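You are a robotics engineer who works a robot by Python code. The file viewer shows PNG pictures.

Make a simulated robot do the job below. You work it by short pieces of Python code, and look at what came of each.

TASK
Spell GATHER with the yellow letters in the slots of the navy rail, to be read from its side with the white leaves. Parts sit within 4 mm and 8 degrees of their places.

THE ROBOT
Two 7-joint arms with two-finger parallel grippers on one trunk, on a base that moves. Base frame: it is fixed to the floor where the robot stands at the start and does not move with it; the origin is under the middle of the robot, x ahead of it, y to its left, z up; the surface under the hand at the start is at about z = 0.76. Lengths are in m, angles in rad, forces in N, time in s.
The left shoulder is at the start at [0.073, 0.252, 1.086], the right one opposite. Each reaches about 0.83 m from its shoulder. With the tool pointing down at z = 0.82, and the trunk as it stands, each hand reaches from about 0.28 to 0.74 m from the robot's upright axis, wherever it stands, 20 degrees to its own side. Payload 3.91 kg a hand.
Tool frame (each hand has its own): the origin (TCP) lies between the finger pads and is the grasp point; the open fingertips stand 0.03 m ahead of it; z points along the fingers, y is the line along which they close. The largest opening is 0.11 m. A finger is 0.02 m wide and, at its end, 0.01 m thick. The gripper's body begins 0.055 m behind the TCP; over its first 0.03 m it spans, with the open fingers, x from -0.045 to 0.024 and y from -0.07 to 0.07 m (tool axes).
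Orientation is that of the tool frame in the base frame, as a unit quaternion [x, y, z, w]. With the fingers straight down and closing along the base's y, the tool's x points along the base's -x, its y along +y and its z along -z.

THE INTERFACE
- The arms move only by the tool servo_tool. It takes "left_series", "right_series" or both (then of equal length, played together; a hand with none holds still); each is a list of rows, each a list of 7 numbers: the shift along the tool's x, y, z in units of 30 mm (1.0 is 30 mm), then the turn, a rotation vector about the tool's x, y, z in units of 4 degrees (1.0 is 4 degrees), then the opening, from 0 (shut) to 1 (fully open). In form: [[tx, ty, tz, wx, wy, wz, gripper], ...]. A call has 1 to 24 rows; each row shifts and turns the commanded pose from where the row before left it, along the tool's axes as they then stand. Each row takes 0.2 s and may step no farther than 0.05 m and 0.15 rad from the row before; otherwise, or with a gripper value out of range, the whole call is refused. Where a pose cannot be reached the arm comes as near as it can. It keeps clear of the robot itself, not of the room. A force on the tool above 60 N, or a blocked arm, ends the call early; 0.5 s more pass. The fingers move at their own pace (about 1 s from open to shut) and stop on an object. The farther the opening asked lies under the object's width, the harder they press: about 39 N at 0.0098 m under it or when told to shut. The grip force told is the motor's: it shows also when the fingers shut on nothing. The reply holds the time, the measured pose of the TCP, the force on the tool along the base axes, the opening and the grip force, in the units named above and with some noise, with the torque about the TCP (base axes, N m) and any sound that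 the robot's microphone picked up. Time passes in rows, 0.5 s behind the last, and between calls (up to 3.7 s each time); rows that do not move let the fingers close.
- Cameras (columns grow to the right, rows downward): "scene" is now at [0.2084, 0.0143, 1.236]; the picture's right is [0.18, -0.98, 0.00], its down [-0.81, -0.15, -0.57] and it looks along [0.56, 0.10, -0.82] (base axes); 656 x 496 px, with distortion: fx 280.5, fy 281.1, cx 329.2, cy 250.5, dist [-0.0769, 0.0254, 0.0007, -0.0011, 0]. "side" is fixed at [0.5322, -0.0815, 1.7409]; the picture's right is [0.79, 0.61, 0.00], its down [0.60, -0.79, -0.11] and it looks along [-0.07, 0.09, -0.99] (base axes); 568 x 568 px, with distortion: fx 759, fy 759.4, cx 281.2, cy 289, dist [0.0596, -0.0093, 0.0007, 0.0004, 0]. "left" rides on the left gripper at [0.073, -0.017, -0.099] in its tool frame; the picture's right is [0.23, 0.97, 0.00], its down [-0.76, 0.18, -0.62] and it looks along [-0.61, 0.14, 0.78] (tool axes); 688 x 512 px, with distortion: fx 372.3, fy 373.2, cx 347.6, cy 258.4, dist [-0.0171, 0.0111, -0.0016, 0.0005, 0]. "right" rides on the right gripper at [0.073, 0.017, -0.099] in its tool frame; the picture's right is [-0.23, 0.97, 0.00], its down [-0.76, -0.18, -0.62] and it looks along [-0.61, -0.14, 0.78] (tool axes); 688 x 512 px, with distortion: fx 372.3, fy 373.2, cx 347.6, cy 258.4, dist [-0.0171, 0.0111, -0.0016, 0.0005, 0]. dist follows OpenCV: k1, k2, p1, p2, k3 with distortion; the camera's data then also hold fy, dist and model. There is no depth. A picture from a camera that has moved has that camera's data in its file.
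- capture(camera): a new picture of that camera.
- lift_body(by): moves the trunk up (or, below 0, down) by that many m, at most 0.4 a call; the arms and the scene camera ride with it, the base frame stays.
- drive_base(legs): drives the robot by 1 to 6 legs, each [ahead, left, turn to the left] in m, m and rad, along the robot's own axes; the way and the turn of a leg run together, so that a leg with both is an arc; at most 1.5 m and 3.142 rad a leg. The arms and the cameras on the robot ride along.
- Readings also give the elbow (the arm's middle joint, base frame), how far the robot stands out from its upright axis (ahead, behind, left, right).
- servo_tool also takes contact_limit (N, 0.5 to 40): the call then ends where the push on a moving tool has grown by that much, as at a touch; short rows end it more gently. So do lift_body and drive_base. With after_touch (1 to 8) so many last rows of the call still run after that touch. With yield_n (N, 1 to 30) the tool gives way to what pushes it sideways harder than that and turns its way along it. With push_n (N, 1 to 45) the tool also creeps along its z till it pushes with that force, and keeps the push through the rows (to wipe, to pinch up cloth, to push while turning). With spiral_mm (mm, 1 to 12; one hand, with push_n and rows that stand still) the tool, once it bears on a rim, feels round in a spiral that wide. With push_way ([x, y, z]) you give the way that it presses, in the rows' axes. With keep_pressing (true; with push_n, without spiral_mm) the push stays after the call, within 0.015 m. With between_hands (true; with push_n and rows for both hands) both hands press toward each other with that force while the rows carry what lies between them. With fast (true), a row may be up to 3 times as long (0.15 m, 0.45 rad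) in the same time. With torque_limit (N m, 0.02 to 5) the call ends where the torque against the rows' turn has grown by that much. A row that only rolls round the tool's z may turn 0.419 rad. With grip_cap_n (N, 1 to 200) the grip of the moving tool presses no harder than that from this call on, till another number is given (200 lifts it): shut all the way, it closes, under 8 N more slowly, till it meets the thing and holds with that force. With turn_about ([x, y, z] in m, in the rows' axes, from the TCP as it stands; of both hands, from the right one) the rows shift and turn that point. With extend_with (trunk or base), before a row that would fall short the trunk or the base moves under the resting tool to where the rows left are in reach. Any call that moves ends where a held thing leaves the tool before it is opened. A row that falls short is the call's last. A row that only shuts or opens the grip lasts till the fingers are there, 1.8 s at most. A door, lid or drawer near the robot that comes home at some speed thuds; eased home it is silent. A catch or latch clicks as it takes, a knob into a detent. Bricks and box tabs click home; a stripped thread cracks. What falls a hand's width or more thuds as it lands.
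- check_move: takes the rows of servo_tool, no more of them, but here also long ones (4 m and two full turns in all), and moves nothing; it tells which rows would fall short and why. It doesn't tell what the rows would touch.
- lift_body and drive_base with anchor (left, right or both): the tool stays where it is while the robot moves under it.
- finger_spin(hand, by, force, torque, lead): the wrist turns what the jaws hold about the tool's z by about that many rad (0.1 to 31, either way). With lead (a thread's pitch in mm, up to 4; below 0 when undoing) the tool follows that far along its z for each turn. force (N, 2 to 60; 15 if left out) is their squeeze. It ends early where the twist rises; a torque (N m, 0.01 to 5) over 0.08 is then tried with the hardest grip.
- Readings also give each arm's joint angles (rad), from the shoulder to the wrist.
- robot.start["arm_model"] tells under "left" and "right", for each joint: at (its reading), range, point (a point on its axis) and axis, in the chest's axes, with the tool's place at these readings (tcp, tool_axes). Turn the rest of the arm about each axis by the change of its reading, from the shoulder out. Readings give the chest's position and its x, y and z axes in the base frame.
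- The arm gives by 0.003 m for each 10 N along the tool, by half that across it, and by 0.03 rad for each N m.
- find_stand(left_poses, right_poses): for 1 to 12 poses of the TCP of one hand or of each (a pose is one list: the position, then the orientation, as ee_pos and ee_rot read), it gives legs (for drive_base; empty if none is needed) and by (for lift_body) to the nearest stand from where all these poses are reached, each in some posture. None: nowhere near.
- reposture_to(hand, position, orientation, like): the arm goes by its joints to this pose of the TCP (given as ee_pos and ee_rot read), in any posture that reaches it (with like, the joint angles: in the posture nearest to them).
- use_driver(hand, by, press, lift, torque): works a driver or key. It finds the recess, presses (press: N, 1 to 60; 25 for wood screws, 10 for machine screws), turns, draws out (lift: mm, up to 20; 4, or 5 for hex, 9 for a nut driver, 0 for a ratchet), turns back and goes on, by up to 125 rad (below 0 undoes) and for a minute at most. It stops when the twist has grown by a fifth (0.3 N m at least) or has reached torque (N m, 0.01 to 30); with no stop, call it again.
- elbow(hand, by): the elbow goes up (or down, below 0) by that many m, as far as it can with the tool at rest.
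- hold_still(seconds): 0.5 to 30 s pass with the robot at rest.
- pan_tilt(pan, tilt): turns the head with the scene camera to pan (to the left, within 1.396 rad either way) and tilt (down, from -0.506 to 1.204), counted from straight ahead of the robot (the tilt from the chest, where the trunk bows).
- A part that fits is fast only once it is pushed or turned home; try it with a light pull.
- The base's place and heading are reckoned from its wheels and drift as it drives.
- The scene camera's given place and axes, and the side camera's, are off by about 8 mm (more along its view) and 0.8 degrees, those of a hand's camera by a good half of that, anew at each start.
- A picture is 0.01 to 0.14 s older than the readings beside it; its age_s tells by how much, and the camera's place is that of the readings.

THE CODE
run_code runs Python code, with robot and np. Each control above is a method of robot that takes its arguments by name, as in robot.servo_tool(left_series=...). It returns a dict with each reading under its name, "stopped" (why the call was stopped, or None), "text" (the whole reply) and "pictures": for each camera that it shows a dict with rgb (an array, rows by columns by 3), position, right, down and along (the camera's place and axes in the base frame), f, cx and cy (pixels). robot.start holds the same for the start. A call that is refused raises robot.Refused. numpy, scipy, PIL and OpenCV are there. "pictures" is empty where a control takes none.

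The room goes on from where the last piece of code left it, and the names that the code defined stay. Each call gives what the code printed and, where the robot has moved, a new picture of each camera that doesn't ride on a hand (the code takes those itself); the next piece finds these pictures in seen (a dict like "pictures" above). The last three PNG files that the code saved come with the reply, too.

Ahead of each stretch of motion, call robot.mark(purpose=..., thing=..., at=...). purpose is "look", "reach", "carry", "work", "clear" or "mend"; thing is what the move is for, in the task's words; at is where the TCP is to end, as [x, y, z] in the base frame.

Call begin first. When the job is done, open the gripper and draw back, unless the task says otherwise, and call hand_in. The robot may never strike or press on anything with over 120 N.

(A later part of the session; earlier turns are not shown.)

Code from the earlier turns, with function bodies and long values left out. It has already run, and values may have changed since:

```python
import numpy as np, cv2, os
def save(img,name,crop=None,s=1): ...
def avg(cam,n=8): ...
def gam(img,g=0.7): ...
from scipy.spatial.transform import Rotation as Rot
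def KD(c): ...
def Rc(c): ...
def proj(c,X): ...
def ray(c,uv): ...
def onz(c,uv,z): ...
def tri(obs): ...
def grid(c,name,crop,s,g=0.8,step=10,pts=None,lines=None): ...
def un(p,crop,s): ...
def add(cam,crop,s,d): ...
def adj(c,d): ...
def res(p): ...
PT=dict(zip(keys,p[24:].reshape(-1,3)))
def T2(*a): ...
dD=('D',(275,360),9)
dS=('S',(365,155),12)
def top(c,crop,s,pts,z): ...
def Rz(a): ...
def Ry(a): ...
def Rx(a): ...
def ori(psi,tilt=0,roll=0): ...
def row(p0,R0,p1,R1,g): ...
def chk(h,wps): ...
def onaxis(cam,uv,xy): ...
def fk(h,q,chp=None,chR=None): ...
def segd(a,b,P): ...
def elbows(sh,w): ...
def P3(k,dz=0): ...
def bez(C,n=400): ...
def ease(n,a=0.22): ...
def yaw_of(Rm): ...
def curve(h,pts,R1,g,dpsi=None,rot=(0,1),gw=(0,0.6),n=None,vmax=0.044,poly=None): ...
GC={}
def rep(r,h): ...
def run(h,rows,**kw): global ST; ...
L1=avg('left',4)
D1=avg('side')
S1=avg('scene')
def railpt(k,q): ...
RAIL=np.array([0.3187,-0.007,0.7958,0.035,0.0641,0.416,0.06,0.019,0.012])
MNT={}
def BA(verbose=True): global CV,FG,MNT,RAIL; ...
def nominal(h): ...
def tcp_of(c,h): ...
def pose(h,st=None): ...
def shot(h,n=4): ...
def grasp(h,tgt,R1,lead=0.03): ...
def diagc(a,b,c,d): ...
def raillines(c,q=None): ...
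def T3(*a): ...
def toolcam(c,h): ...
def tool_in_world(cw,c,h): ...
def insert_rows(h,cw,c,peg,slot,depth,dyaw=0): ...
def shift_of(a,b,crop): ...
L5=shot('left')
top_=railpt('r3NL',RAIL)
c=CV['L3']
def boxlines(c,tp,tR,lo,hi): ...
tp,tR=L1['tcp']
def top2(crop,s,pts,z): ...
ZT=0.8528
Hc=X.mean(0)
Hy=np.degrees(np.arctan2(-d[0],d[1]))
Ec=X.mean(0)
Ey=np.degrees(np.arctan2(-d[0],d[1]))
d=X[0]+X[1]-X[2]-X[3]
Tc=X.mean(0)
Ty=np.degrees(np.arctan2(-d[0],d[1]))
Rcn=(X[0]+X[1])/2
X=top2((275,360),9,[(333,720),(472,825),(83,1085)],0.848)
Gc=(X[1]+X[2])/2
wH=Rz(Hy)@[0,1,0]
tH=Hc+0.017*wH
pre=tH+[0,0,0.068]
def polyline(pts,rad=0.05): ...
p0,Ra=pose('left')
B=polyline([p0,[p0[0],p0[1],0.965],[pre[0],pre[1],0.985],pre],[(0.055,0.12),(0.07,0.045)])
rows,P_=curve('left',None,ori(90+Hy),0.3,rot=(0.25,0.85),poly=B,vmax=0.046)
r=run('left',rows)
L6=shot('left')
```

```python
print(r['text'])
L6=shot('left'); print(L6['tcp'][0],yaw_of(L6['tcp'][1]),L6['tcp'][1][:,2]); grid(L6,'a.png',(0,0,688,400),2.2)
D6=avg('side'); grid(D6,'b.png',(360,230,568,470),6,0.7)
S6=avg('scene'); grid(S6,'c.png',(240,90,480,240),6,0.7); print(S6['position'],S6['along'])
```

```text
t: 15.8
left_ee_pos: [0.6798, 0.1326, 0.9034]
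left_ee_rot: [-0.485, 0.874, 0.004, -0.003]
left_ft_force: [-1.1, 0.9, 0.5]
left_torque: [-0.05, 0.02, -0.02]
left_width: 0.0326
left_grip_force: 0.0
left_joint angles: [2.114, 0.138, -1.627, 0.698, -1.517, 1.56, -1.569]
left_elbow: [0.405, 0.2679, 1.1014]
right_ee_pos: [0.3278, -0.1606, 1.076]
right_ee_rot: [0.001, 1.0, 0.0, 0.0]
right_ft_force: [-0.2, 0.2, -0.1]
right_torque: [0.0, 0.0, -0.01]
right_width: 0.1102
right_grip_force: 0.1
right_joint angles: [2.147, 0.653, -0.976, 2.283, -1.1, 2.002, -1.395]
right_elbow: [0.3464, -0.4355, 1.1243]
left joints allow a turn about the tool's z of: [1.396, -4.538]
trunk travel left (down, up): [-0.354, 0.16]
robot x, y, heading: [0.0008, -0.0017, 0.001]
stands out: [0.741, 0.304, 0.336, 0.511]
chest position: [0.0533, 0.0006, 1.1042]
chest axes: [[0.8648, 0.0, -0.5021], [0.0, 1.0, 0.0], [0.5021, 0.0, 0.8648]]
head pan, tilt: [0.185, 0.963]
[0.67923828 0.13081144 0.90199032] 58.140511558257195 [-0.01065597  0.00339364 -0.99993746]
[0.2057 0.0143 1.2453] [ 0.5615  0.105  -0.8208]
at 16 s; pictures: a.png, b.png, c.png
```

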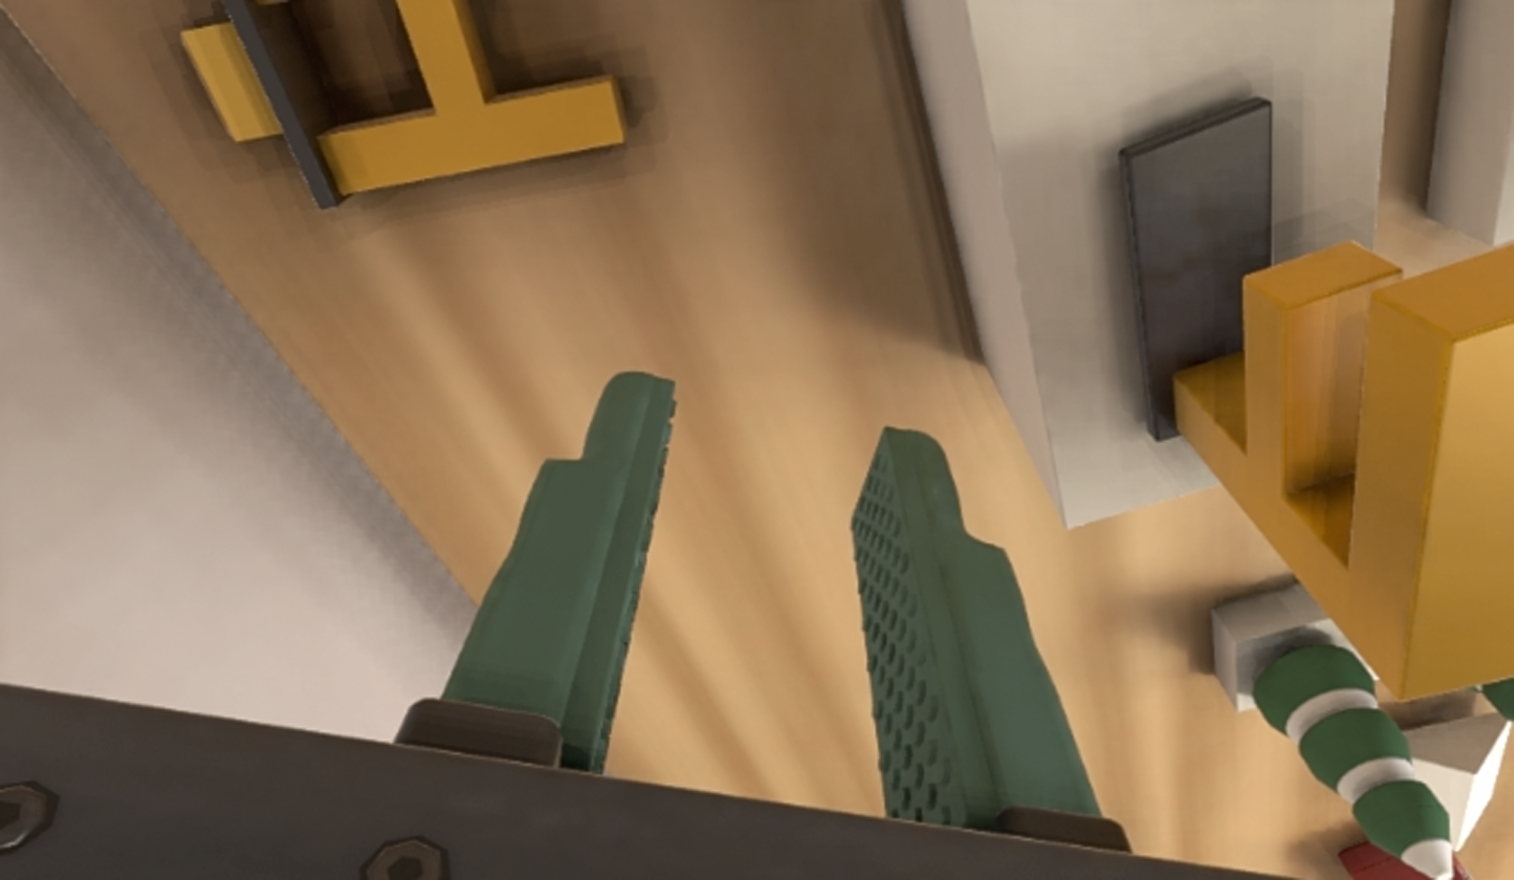

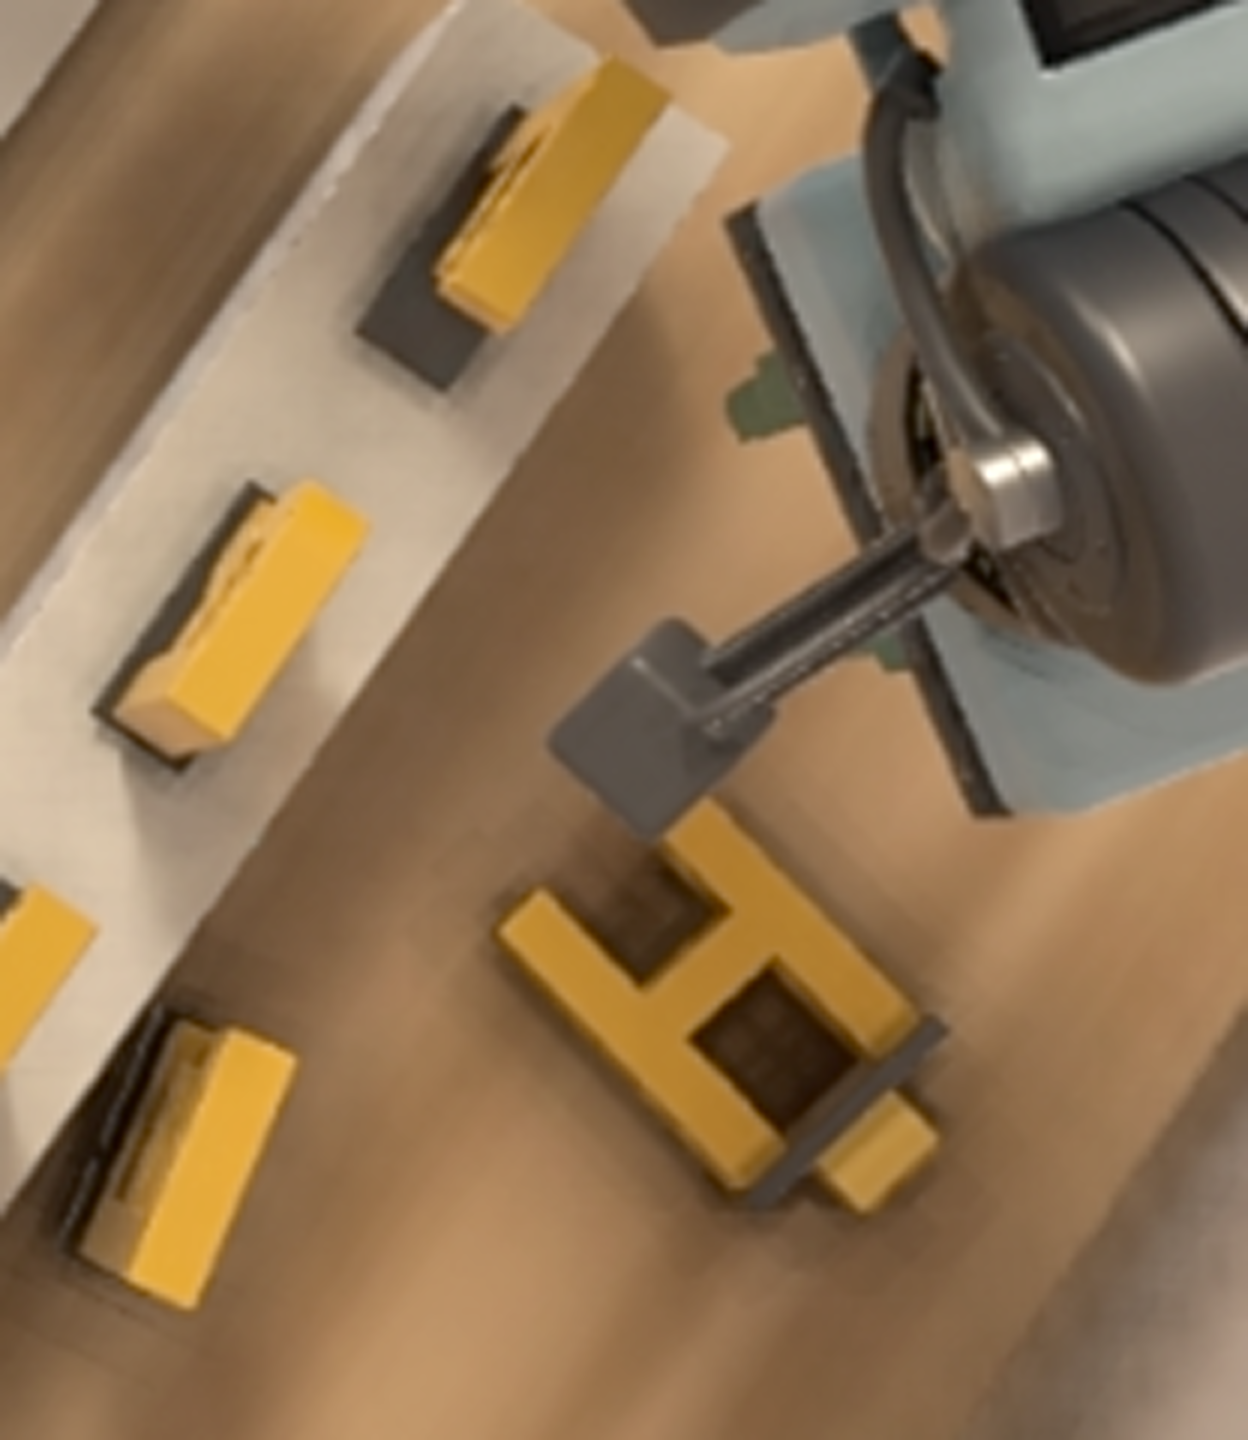

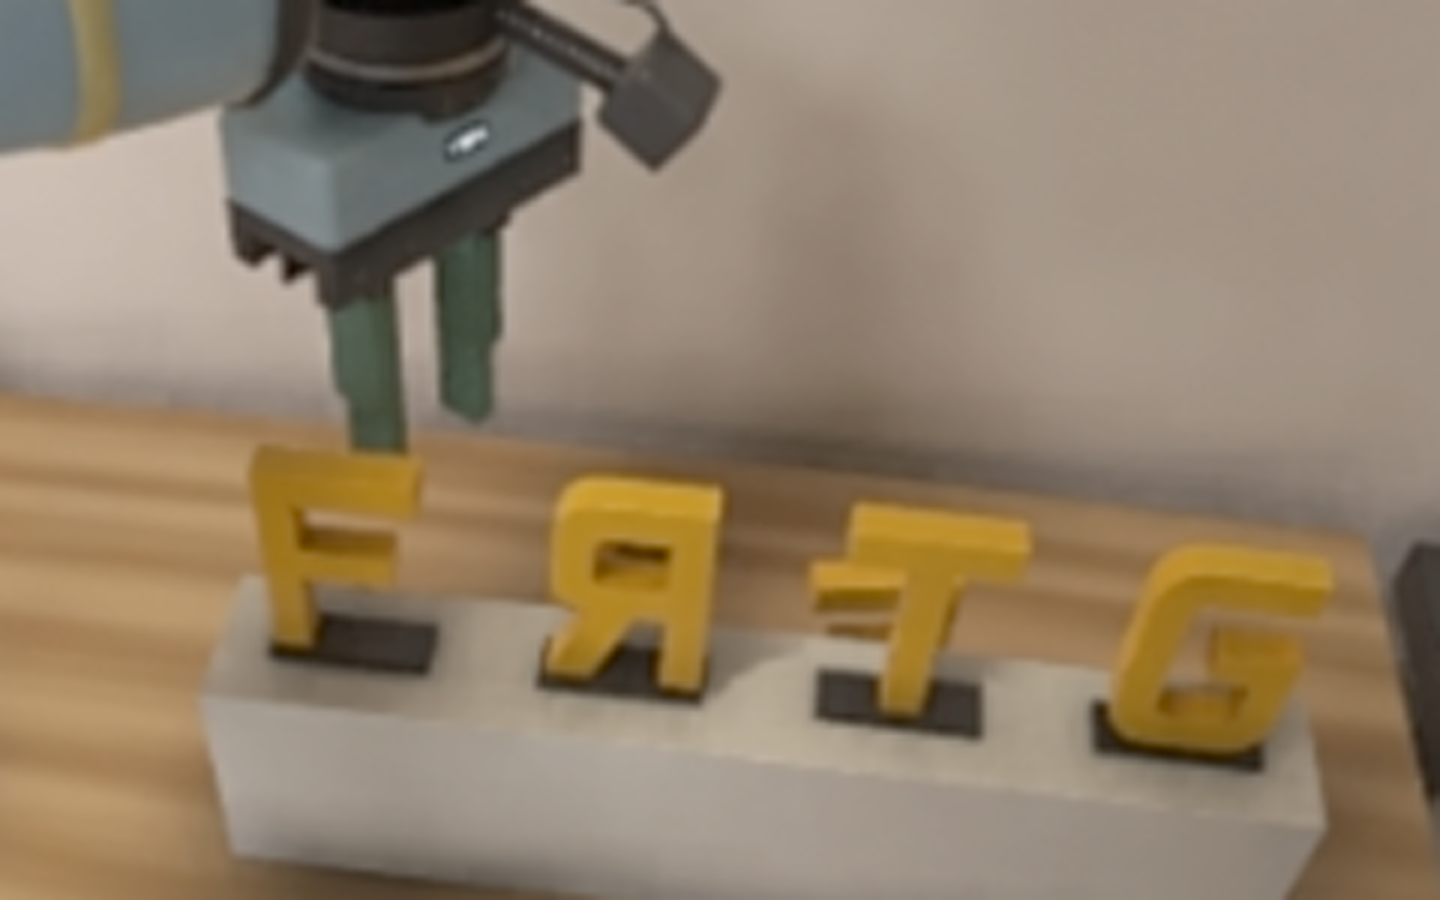

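```python
for nm,cr in dict(F=(415,235,480,300),R=(370,305,425,362),T=(325,370,380,428),E=(372,392,415,452),G=(280,435,332,498),rack=(255,470,315,520)).items(): print(nm,shift_of(D1,D6,cr))
c=adj(L6,MNT['L'])
f6=lambda p_:un(p_,(0,0),2.2)
print('tFL pred',((proj(c,PT['tFL'])[0]+.5)*2.2-.5).round(),'seen (1067,528)')
print('tFL bottom',((proj(c,[*PT['tFL'][:2],0.7575])[0]+.5)*2.2-.5).round(),'seen (986,365)')
Fp=top2((365,230),9,[(730,155),(620,590),(485,497)],0.849); print(((proj(c,Fp)+.5)*2.2-.5).round(),'seen FR (1127,155) NR (1270,102)')
# tool pose from the side camera: body corners
tp,tR=L6['tcp']
grid(D6,'a.png',(430,230,568,400),8,0.6,lines=boxlines(CV['D'],tp,tR,(-0.024,-0.055,-0.095),(0.024,0.055,-0.055))+boxlines(CV['D'],tp,tR,(-0.009,-0.0263,0.029),(0.009,0.0263,0.03)))
X=top2((360,230),6,[(493,932),(542,886),(708,797),(915,1015),(740,1190),(945,1030),(765,1210),(940,1138),(865,1215)],0.7735); print(X.round(4))
```

```text
F (array([-0.34,  0.18], dtype=float32), 0.809)
R (array([ 0.06, -0.03], dtype=float32), 0.99)
T (array([ 0.01, -0.01], dtype=float32), 0.999)
E (array([-0.02,  0.01], dtype=float32), 0.999)
G (array([-0.01,  0.01], dtype=float32), 0.998)
rack (array([-0.02, -0.02], dtype=float32), 0.999)
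tFL pred [1068.  534.] seen (1067,528)
tFL bottom [987. 366.] seen (986,365)
[[1268.  415.]
 [1130.  157.]
 [1273.  103.]] seen FR (1127,155) NR (1270,102)
[[0.6935 0.0414 0.7735]
 [0.696  0.0554 0.7735]
 [0.7126 0.0916 0.7735]
 [0.7728 0.0809 0.7735]
 [0.7649 0.0295 0.7735]
 [0.7794 0.0822 0.7735]
 [0.7713 0.0293 0.7735]
 [0.7913 0.0634 0.7735]
 [0.7881 0.0411 0.7735]]
at 16 s; pictures: a.png
```

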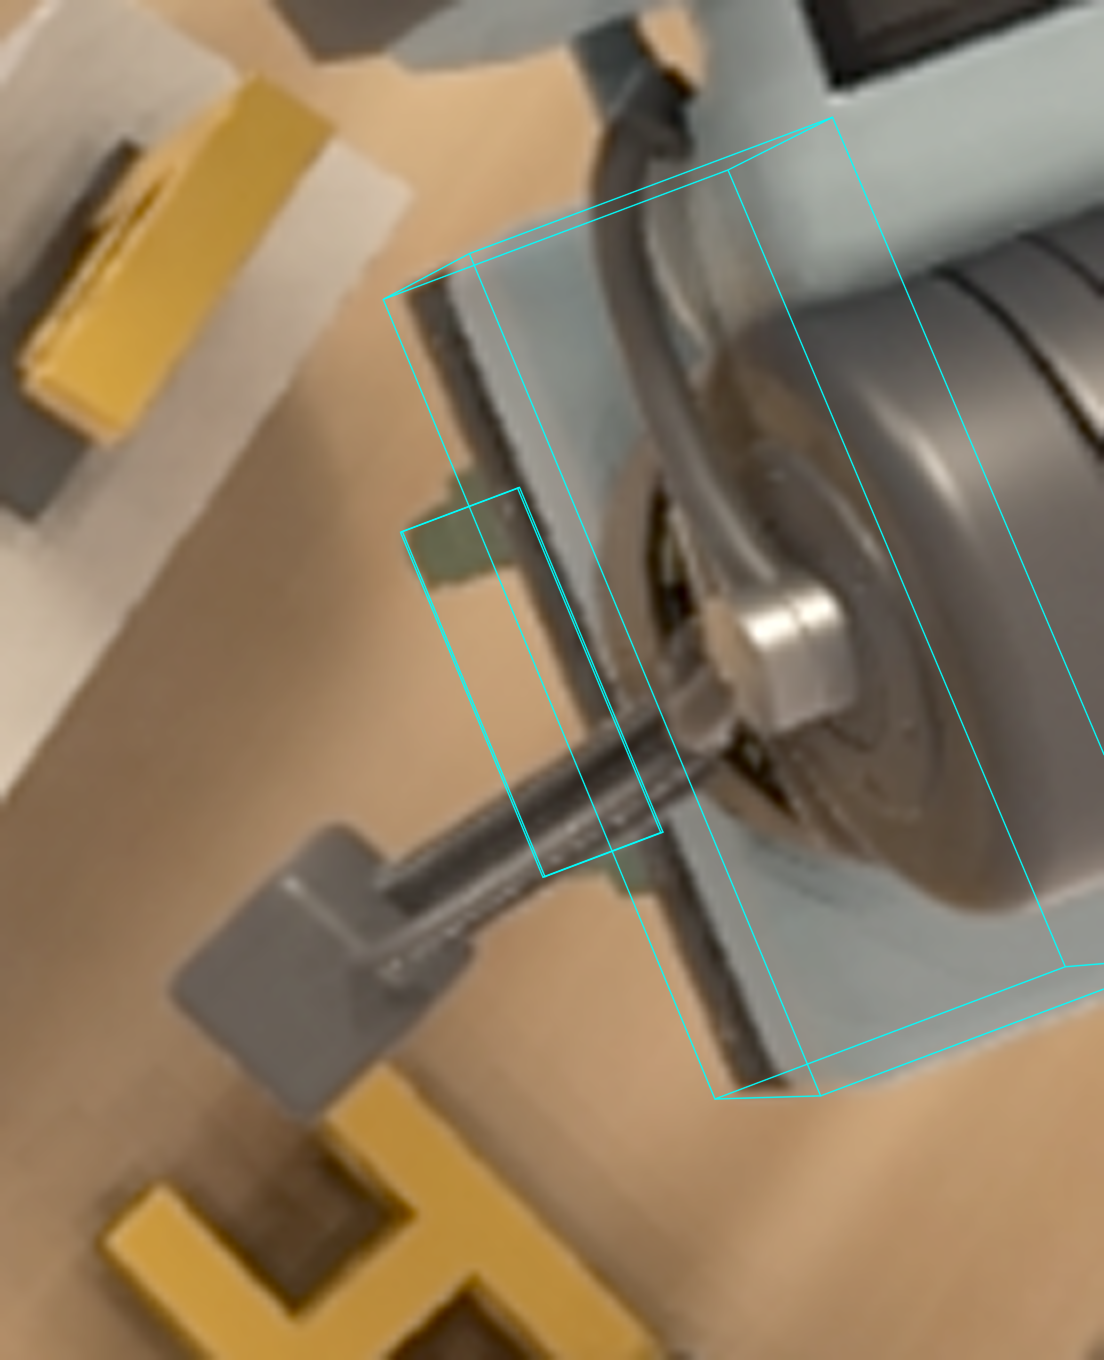

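```python
print(tri([(CV['L3'],un((1275,315),(0,0),2.2)),(CV['D'],un((207,80),(40,80),3.5))]))
def chk2(wl,wr):
    out={}
    for h,w in (('left',wl),('right',wr)):
        p,Rm=pose(h); rows=[]
        for q,Rq,g in w: rows.append(row(p,Rm,q,Rq,g)); p,Rm=np.array(q,float),Rq
        out[h+'_series']=rows
    return robot.check_move(**out)['text']
for f in (0.06,0.08,0.10):
    print(f,chk('left',[((0.68-f,0.1,0.98),ori(30)),((0.748-f,0.058,0.86),ori(-9)),((0.748-f,0.058,0.789),ori(-9))])['text'][:200])
print(robot.find_stand(left_poses=[[0.748,0.058,0.789]+Rot.from_matrix(ori(-9)).as_quat().tolist()])['text'])
for tl in (90,65,45):
    RL=ori(90,tl); print(RL.round(2).T)
    c=np.array([0.465,-0.05,0.96]); up=RL[:,0]; pl=c-RL[:,2]*0.023
    RR=np.c_[[-1,0,0],np.cross(-up,[-1,0,0]),-up]; pr=c+up*0.040+np.array([-0.010,0,0])
    wl=[((0.55,0.1,1.0),ori(60,tl/3),0.45),(pl,RL,0.45),(pl,RL,0.45),(pl,RL,0.45)]
    wr=[((0.38,-0.16,1.076),ori(0),0.3),(pr+up*0.09,RR,0.3),(pr+up*0.04,RR,0.3),(pr,RR,0.3)]
    print(tl,chk2(wl,wr))
# wall foot and H corners
print(onz(CV['D'],[(568,395),(480,540)],0.7575),onz(adj(L6,MNT['L']),[f6((0,10)),f6((470,600))],0.7575))
```

```text
(array([-3.30354778e-04,  1.12708291e-01,  4.91082530e-01]), [array([ 3.2, -3.7]), array([ 2.5, -2.1])])
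0.06 left hand would fall short: row 2, 3 (row 2: the arm is stretched; short by 0.006 m and 0.017 rad; the last pose is in reach with the trunk moved by -0.05 m; with extend_with the robot looks for a pla
0.08 every row is in reach
0.1 every row is in reach
legs: [[0.075, 0.0, 0.0], [0.0, 0.0, -0.524]]
by: 0.0
[[-0. -0.  1.]
 [-1.  0.  0.]
 [-0. -1. -0.]]
90 every row is in reach
[[-0.   -0.42  0.91]
 [-1.    0.    0.  ]
 [-0.   -0.91 -0.42]]
65 every row is in reach
[[-0.   -0.71  0.71]
 [-1.    0.    0.  ]
 [-0.   -0.71 -0.71]]
45 every row is in reach
[[ 0.82953284  0.13043792  0.7575    ]
 [ 0.84434924 -0.08236316  0.7575    ]] [[0.83412083 0.02208043 0.7575    ]
 [0.82692429 0.218048   0.7575    ]]
at 16 s; pictures: scene, side
```

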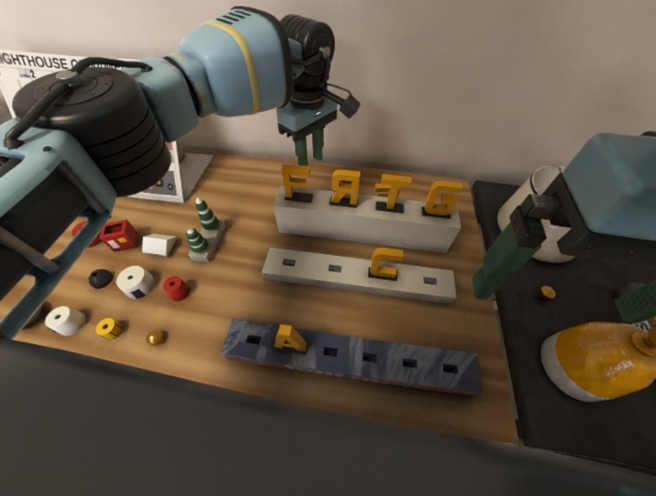

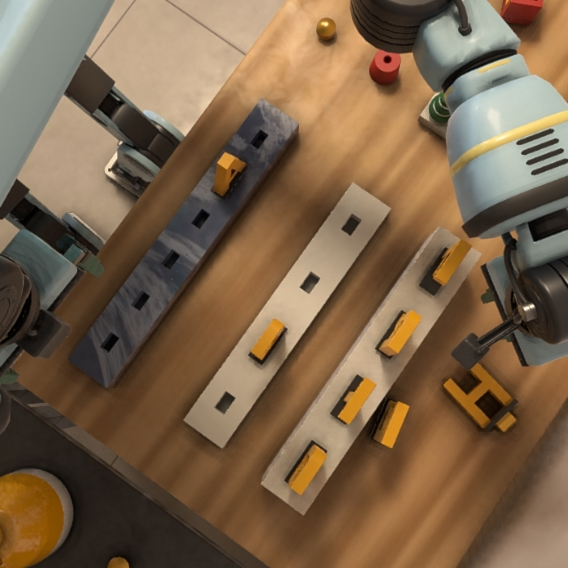

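```python
robot.mark(purpose='mend',thing='toppled letter H',at=[0.748,0.058,0.79])
r=robot.elbow(hand='right',by=0.06); ST=r; rep(r,'right')
if r['right_elbow'][2]>1.16:
    r=robot.drive_base(legs=[[0.105,0,0]],anchor='left'); ST=r; rep(r,'left'); rep(r,'right'); print(r['robot x, y, heading'])
L7=shot('left'); grid(L7,'a.png',(0,0,688,400),2.2)
```

```text
right t 17.4 stopped None p [ 0.328  -0.1607  1.0758] yaw -0.11 z [ 0.  0. -1.] F [0.6, -0.2, 0.6] T [0.0, 0.02, 0.01] w 0.1102 gf 0.2 elb [0.3202, -0.4579, 1.1819] q [2.384, 0.744, -1.243, 2.283, -1.056, 1.808, -1.503] chest [0.0535, 0.0006, 1.1044]
left t 20.2 stopped None p [0.6809 0.1288 0.903 ] yaw 57.90 z [-0.0118  0.0049 -0.9999] F [0.1, -0.5, 0.6] T [0.03, -0.02, 0.01] w 0.0326 gf 0.1 elb [0.4923, 0.3694, 1.1054] q [2.14, 0.454, -1.641, 1.449, -1.52, 1.532, -1.134] chest [0.1598, 0.0001, 1.1043]
right t 20.2 stopped None p [ 0.4339 -0.1611  1.075 ] yaw -0.11 z [ 0.  0. -1.] F [-0.2, -0.1, -1.0] T [0.02, -0.04, 0.0] w 0.1102 gf 0.1 elb [0.4271, -0.4602, 1.1793] q [2.384, 0.744, -1.241, 2.283, -1.056, 1.81, -1.503] chest [0.1598, 0.0001, 1.1043]
[0.1049, -0.0006, 0.0]
at 20 s; pictures: scene, side, a.png
```

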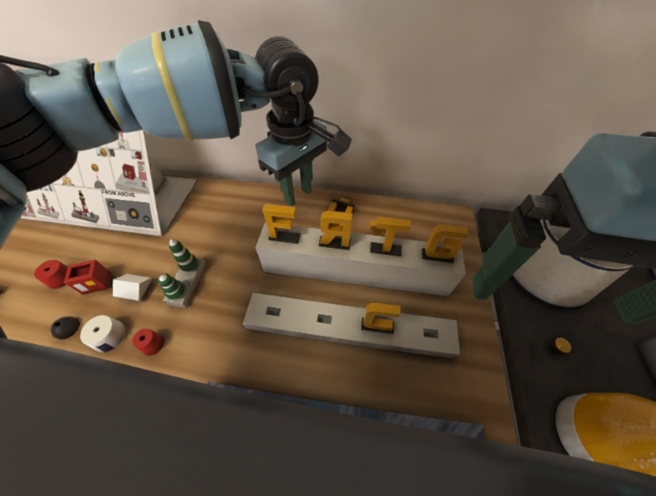

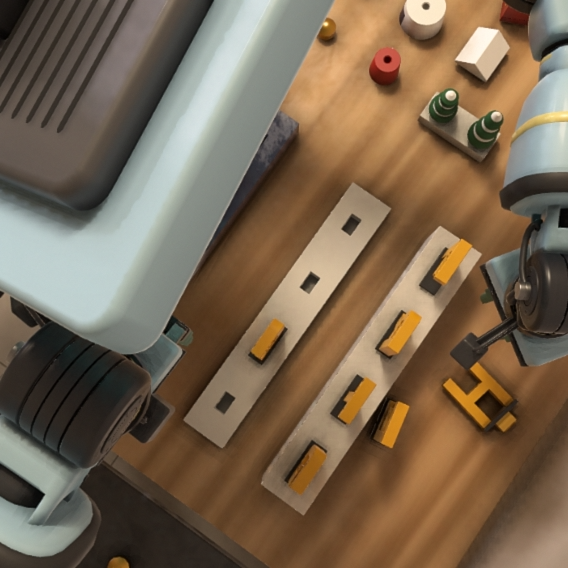

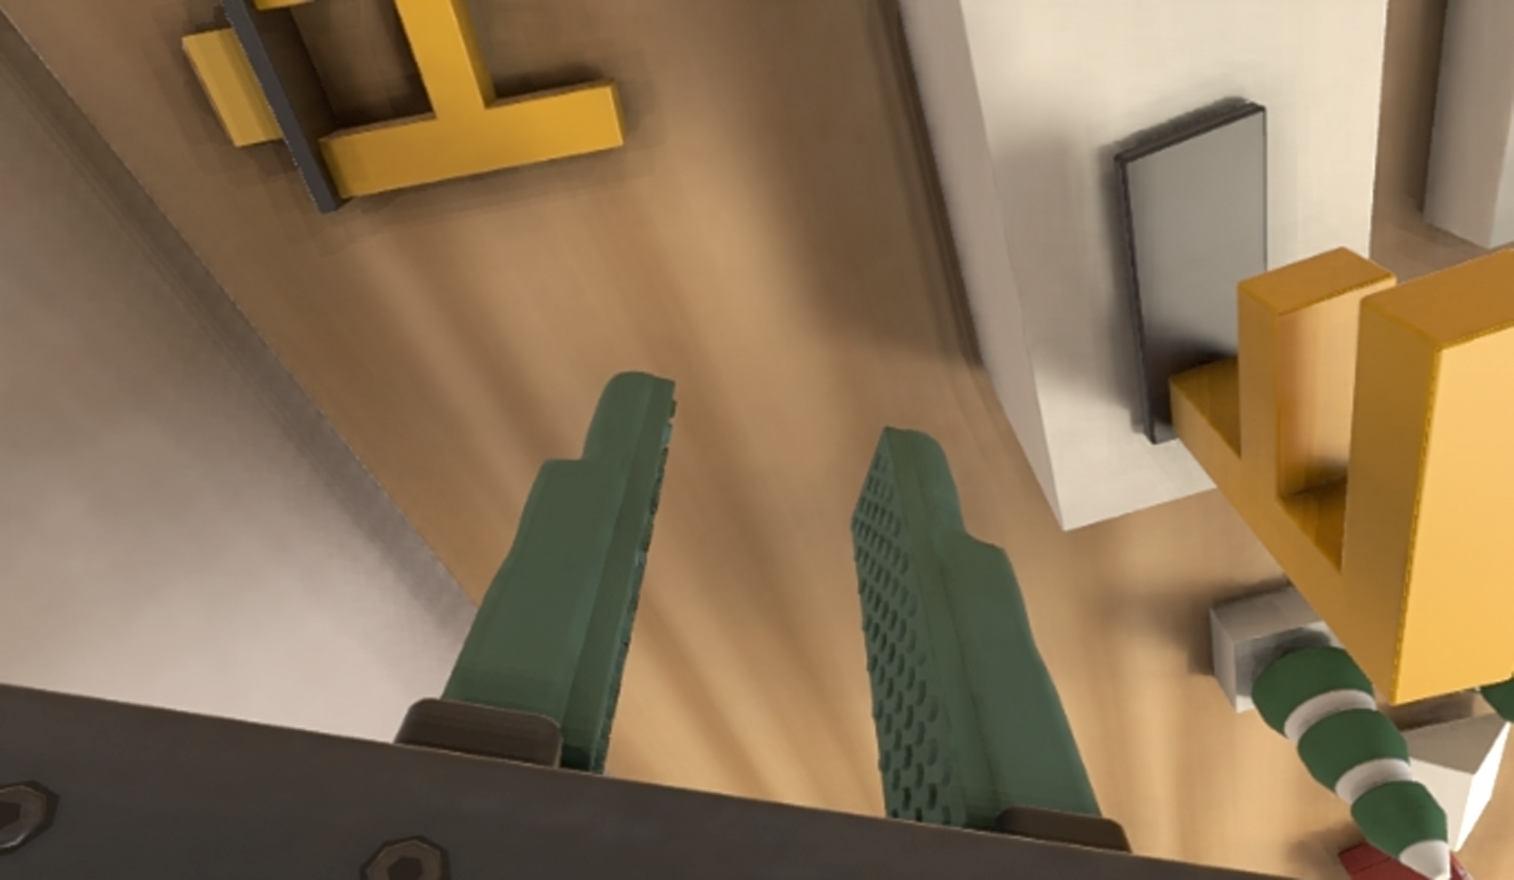

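```python
tH2=np.array([0.7492,0.0585,0.7895]); pre=np.array([0.7492,0.0585,0.845])
p0,_=pose('left')
rows,P_=curve('left',[p0+[0.03,-0.025,0.0],pre+[0,0,0.045],pre],ori(-9.6),0.68,rot=(0,0.92),vmax=0.022)
print(len(rows),robot.check_move(left_series=rows)['text'])
robot.mark(purpose='mend',thing='toppled letter H',at=tH2.tolist())
r=run('left',rows)
L8=shot('left'); print(pre,L8['tcp'][0],yaw_of(L8['tcp'][1]),L8['tcp'][1][:,2]); grid(L8,'a.png',(130,0,580,360),3.4)
```

```text
10 every row is in reach
left t 22.5 stopped None p [0.7493 0.0582 0.8474] yaw -9.76 z [-0.0036  0.0043 -1.    ] F [-0.5, 0.5, -0.1] T [0.0, -0.04, -0.03] w 0.0746 gf 0.1 elb [0.5115, 0.2509, 1.0663] q [2.042, 0.096, -1.634, 0.88, -1.576, 1.484, -2.525] chest [0.1617, -0.0011, 1.0979]
{"left joints allow a turn about the tool's z of": [0.349, -5.411]}
[0.7492 0.0585 0.845 ] [0.74818934 0.05832402 0.84607252] -9.73109655322018 [-0.00336719  0.00511925 -0.99998123]
at 23 s; pictures: scene, side, a.png
```

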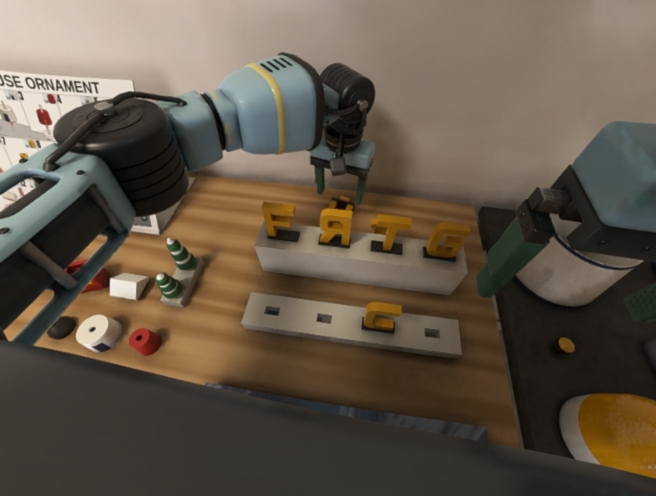

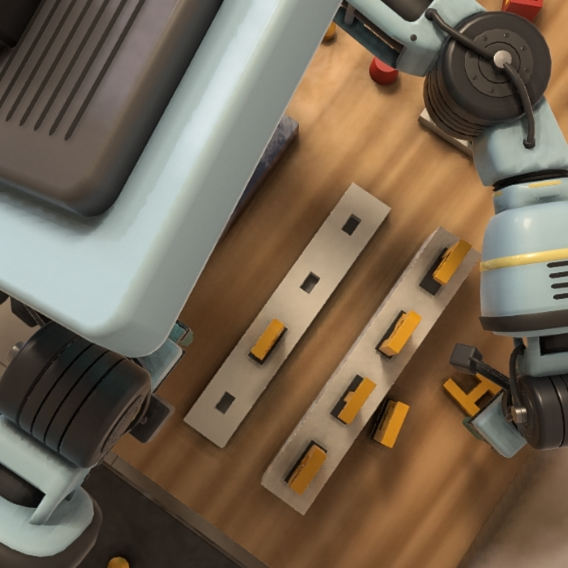

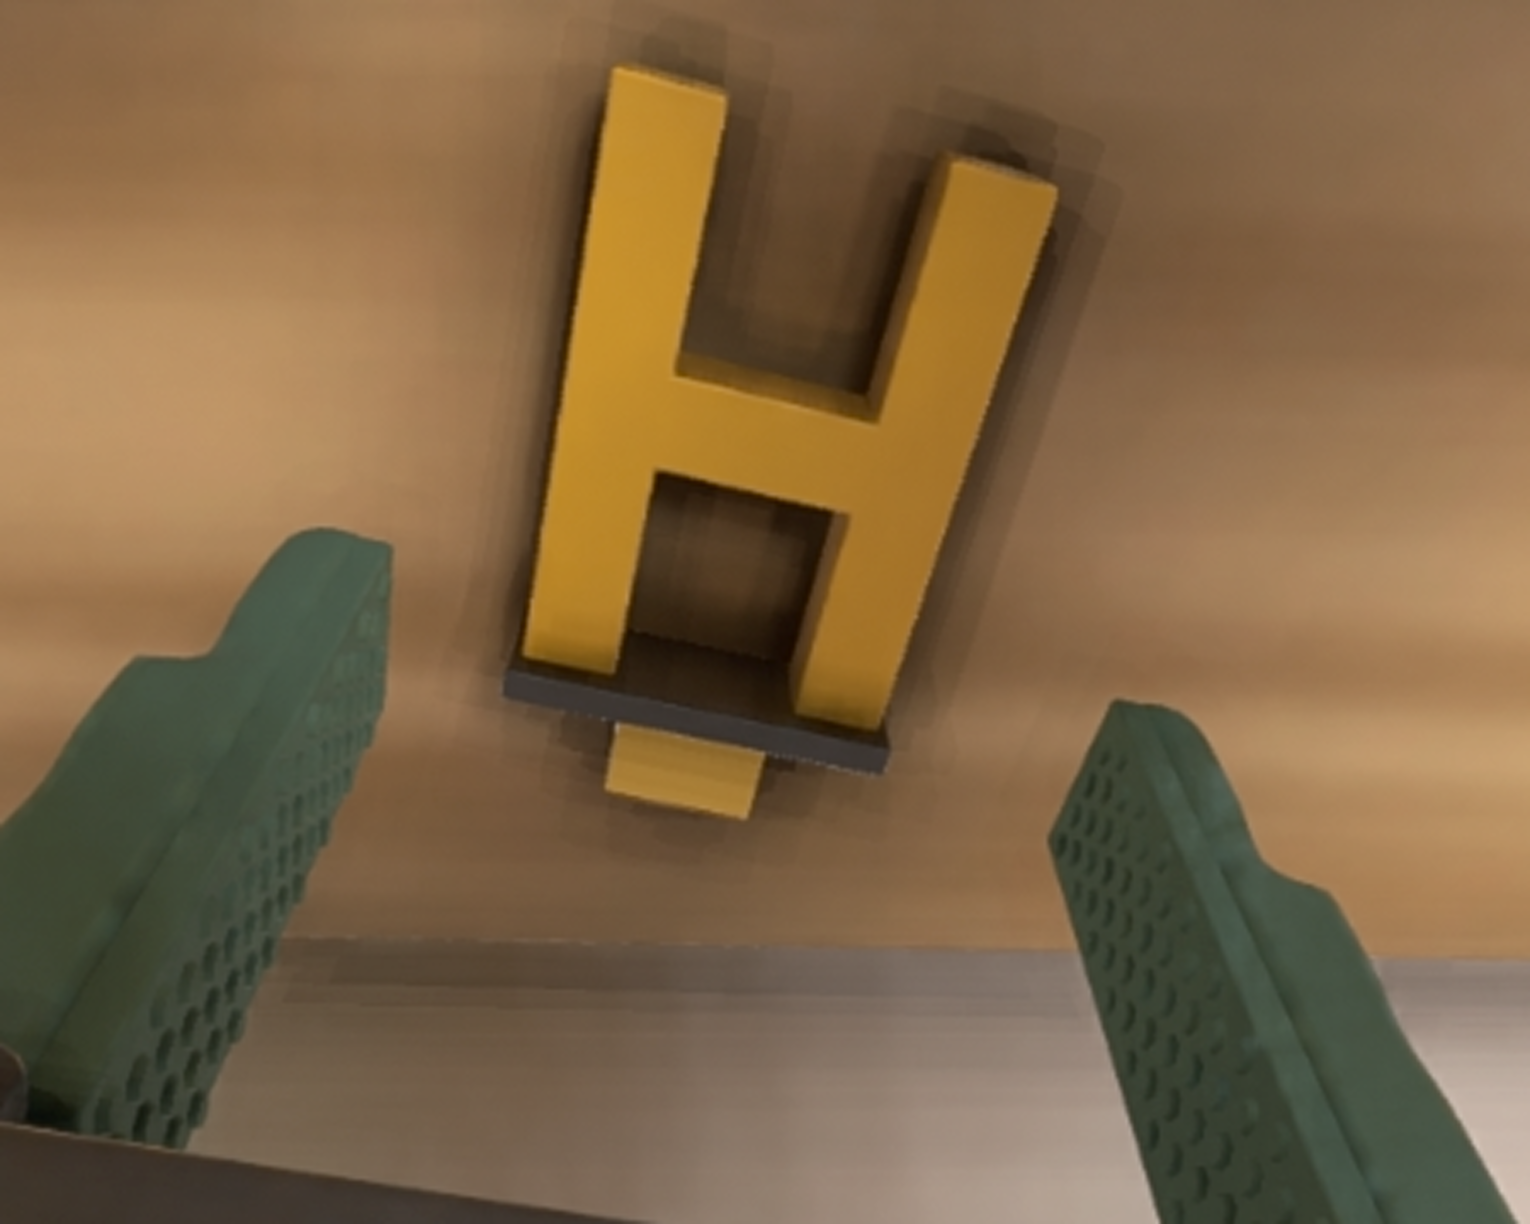

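```python
c=adj(L8,MNT['L'])
uv=[un(p_,(130,0),3.4) for p_ in [(613,66),(1058,187),(523,655),(881,731),(677,376),(879,423),(654,470),(848,514),(727,96),(952,160)]]
zs=[0.7715,0.7715,0.7752,0.7752,0.7731,0.7731,0.7738,0.7738,0.7715,0.7715]
X=np.array([onz(c,[u],z)[0] for u,z in zip(uv,zs)]); print(X.round(4))
tp_=(X[0]+X[1])/2; ft=(X[2]+X[3])/2; d=ft-tp_; print('w',np.linalg.norm(X[0]-X[1]),np.linalg.norm(X[2]-X[3]),'h',np.linalg.norm(d),'yaw',np.degrees(np.arctan2(d[1],d[0])),'bar',(X[4:8]-tp_)@d/np.linalg.norm(d),'leg',np.linalg.norm(X[0]-X[8]))
print('peg w',np.linalg.norm(np.diff(onz(c,[un(p_,(130,0),3.4) for p_ in [(606,789),(747,821)]],0.774),axis=0)))
print('plate',onz(c,[un(p_,(130,0),3.4) for p_ in [(506,667),(502,695),(888,748),(884,773)]],0.779).round(4))
tH2=tp_+d/np.linalg.norm(d)*0.052; tH2[2]=0.790; yH=np.degrees(np.arctan2(d[1],d[0])); print(tH2)
```

```text
[[0.6952 0.0406 0.7715]
 [0.704  0.0917 0.7715]
 [0.7661 0.0278 0.7752]
 [0.7755 0.0799 0.7752]
 [0.7272 0.0485 0.7731]
 [0.7315 0.0743 0.7731]
 [0.739  0.0459 0.7738]
 [0.7434 0.0716 0.7738]
 [0.6973 0.0532 0.7715]
 [0.702  0.0791 0.7715]]
w 0.05187996194347057 0.052906253722320974 h 0.0723321427267647 yaw -9.79041290271194 bar [0.0302661  0.03010151 0.04233067 0.04228056] leg 0.012798431372882842
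peg w 0.022481655809288112
plate [[0.766  0.026  0.779 ]
 [0.7705 0.0252 0.779 ]
 [0.7759 0.0807 0.779 ]
 [0.7803 0.0806 0.779 ]]
[0.75077689 0.05729899 0.79      ]
at 23 s; pictures: none, as the robot has not moved
```

```python
rows=grasp('left',tH2,ori(yH)); 
p0,_=pose('left'); rows,_=curve('left',[tH2+[0,0,0.04],tH2+[0,0,0.03],tH2+[0,0,0.02],tH2],ori(yH),GC['left'],rot=(0,0.5),vmax=0.011)
r=run('left',rows,contact_limit=8)
if not r['stopped']:
    r=run('left',[[0]*6+[0.52],[0]*6+[0.0]])
L9=shot('left'); print(L9['tcp'][0],yaw_of(L9['tcp'][1]),L9['tcp'][1][:,2]); grid(L9,'a.png',(130,0,580,360),3.4)
```

```text
left t 25.2 stopped None p [0.753  0.0573 0.7907] yaw -9.87 z [ 0.0056 -0.0045 -1.    ] F [0.0, 0.1, 0.0] T [-0.01, 0.0, -0.02] w 0.0746 gf 0.0 elb [0.5079, 0.2424, 1.0342] q [1.953, 0.058, -1.658, 0.791, -1.614, 1.389, -2.566] chest [0.1617, -0.0011, 1.0979]
{"left joints allow a turn about the tool's z of": [0.349, -5.585]}
left t 26.6 stopped None p [0.7528 0.0576 0.7908] yaw -9.64 z [ 0.0098 -0.0028 -0.9999] F [0.6, -0.5, 0.2] T [0.01, 0.05, -0.01] w 0.0512 gf 38.9 elb [0.5079, 0.2424, 1.0342] q [1.953, 0.059, -1.658, 0.792, -1.614, 1.389, -2.564] chest [0.1617, -0.0011, 1.0979]
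{'left_mean force': [-0.04, -0.1, 0.0], 'right_mean force': [0.02, 0.03, 0.11], "left joints allow a turn about the tool's z of": [0.349, -5.585]}
[0.7526743  0.05735678 0.79001199] -9.636816009837641 [ 0.00565397 -0.00286416 -0.99997991]
at 27 s; pictures: scene, side, a.png
```

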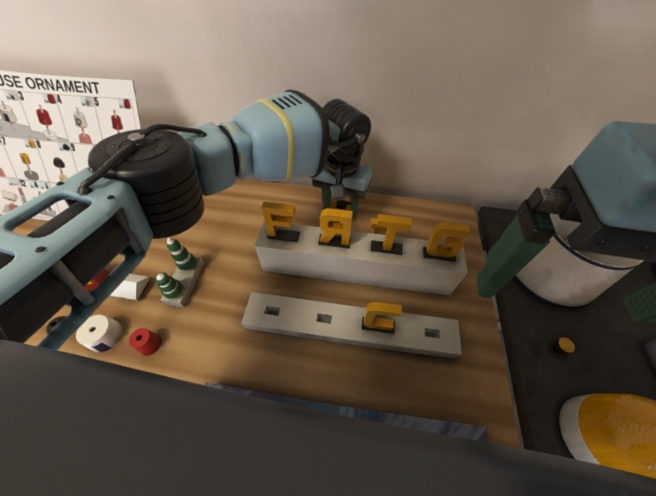

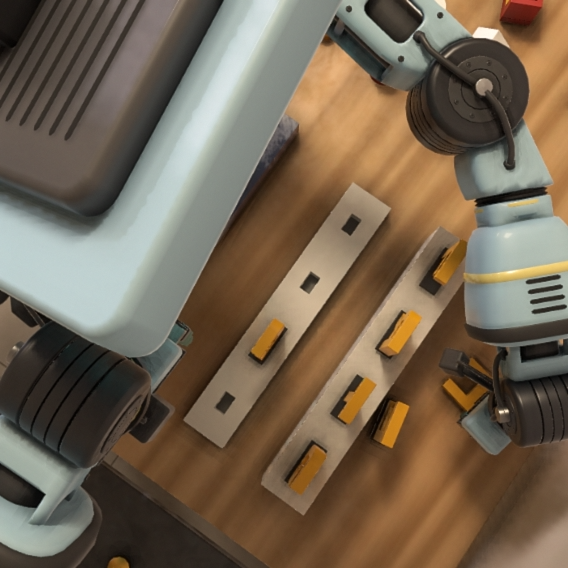

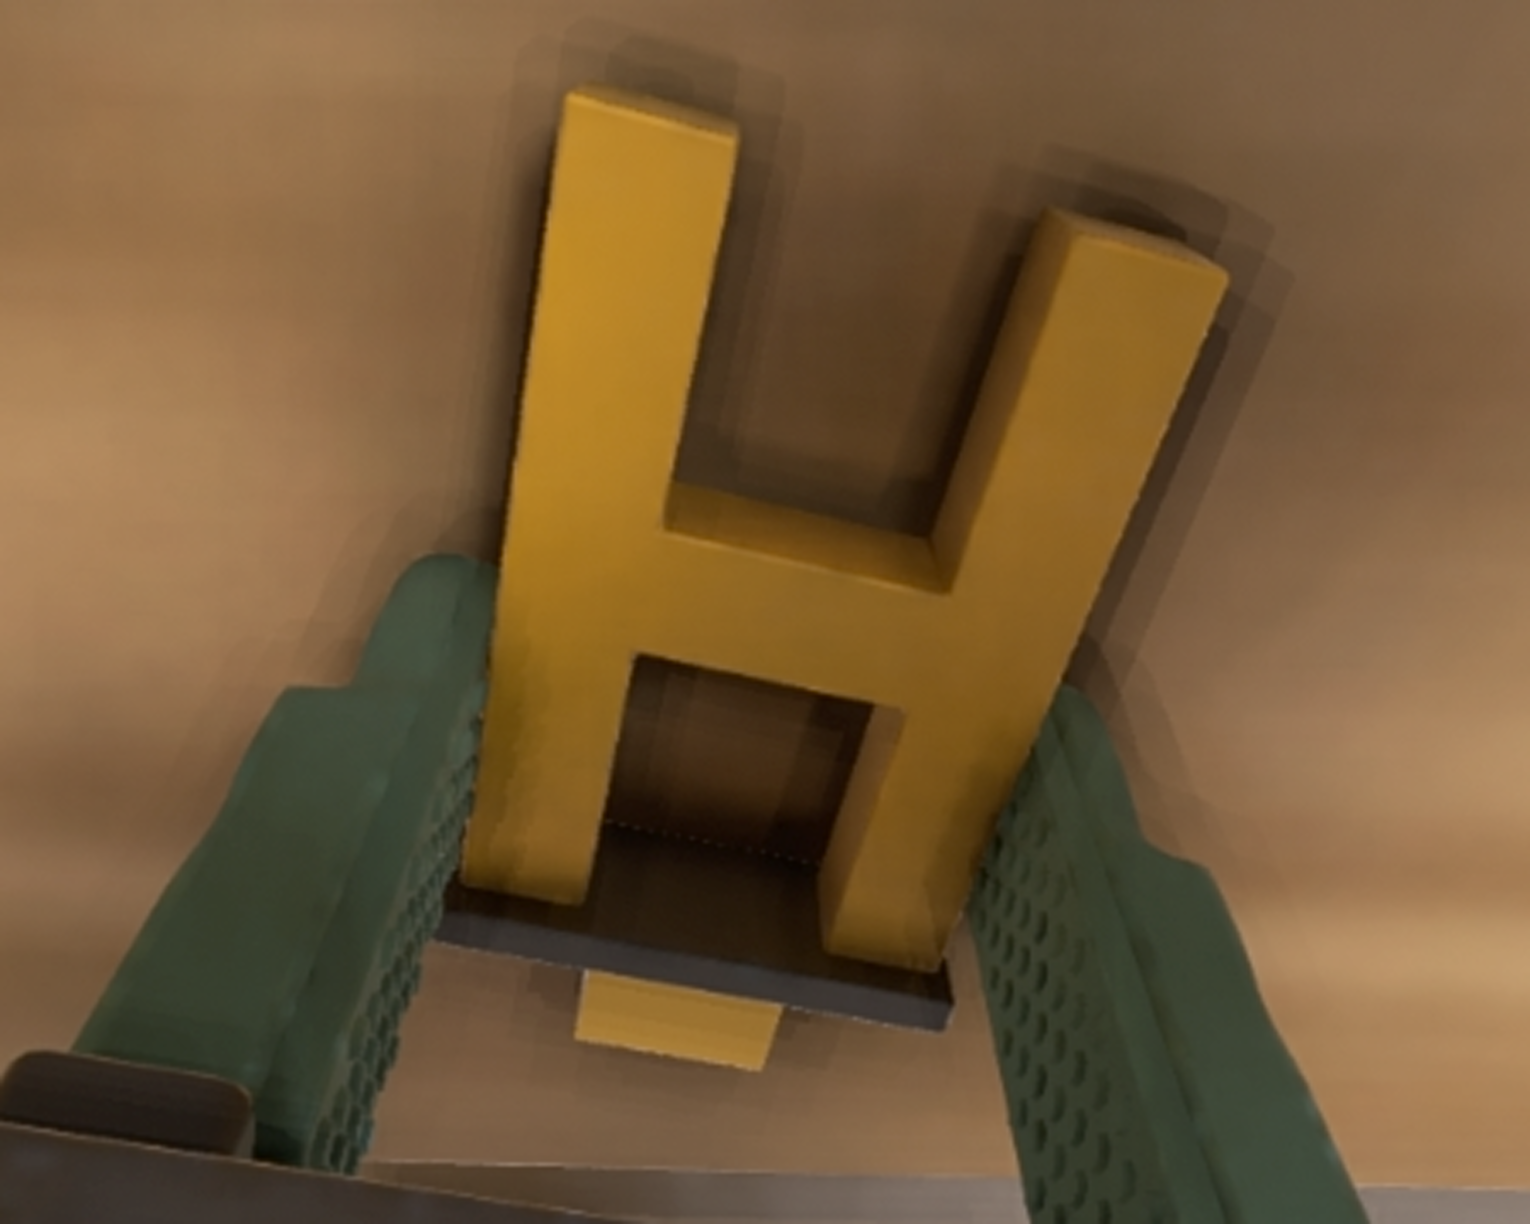

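```python
p0,_=pose('left')
rows,P_=curve('left',[p0+[0,0,0.09],p0+[-0.005,0.0,0.17],(0.72,0.065,1.0)],ori(0),0.0,rot=(0.4,1),vmax=0.034)
print(len(rows),robot.check_move(left_series=rows)['text'])
robot.mark(purpose='mend',thing='letter H, lifted to be stood upright',at=[0.60,0.245,1.0])
r=run('left',rows)
if not r['stopped'] and r['left_width']>0.045:
    r=robot.drive_base(legs=[[-0.122,0.18,0]]); ST=r; rep(r,'left'); rep(r,'right'); print(r['robot x, y, heading'])
L10=shot('left'); print(L10['tcp'][0],yaw_of(L10['tcp'][1]),L10['tcp'][1][:,2]); grid(L10,'a.png',(130,0,580,360),3.4)
R10=shot('right'); grid(R10,'b.png',(0,0,688,400),2.2)
```

```text
8 every row is in reach
left t 28.5 stopped None p [0.7194 0.0655 1.0011] yaw 0.00 z [ 0.002  0.002 -1.   ] F [0.1, -0.3, 0.1] T [0.0, -0.04, -0.01] w 0.0512 gf 39.1 elb [0.5063, 0.2811, 1.1433] q [2.269, 0.19, -1.525, 1.079, -1.47, 1.714, -2.241] chest [0.1617, -0.001, 1.0979]
{"left joints allow a turn about the tool's z of": [0.698, -5.236]}
left t 30.9 stopped None p [0.5984 0.2449 0.9996] yaw -0.57 z [ 0.004  0.004 -1.   ] F [-0.2, -0.7, -1.2] T [-0.01, 0.01, 0.0] w 0.0512 gf 38.7 elb [0.3873, 0.469, 1.1446] q [2.267, 0.188, -1.525, 1.077, -1.47, 1.714, -2.243] chest [0.0396, 0.1847, 1.0986]
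right t 30.9 stopped None p [0.3118 0.0208 1.0752] yaw -0.46 z [ 0.     0.002 -1.   ] F [0.4, 0.4, 0.6] T [0.03, -0.01, -0.01] w 0.1102 gf 0.0 elb [0.3064, -0.2718, 1.1747] q [2.403, 0.74, -1.229, 2.272, -1.038, 1.82, -1.499] chest [0.0396, 0.1847, 1.0986]
[-0.0144, 0.1818, -0.006]
[0.59702658 0.24762323 0.99814629] -0.3391826025845588 [ 2.75030385e-04  1.57287991e-03 -9.99998725e-01]
at 31 s; pictures: scene, side, a.png, b.png
```

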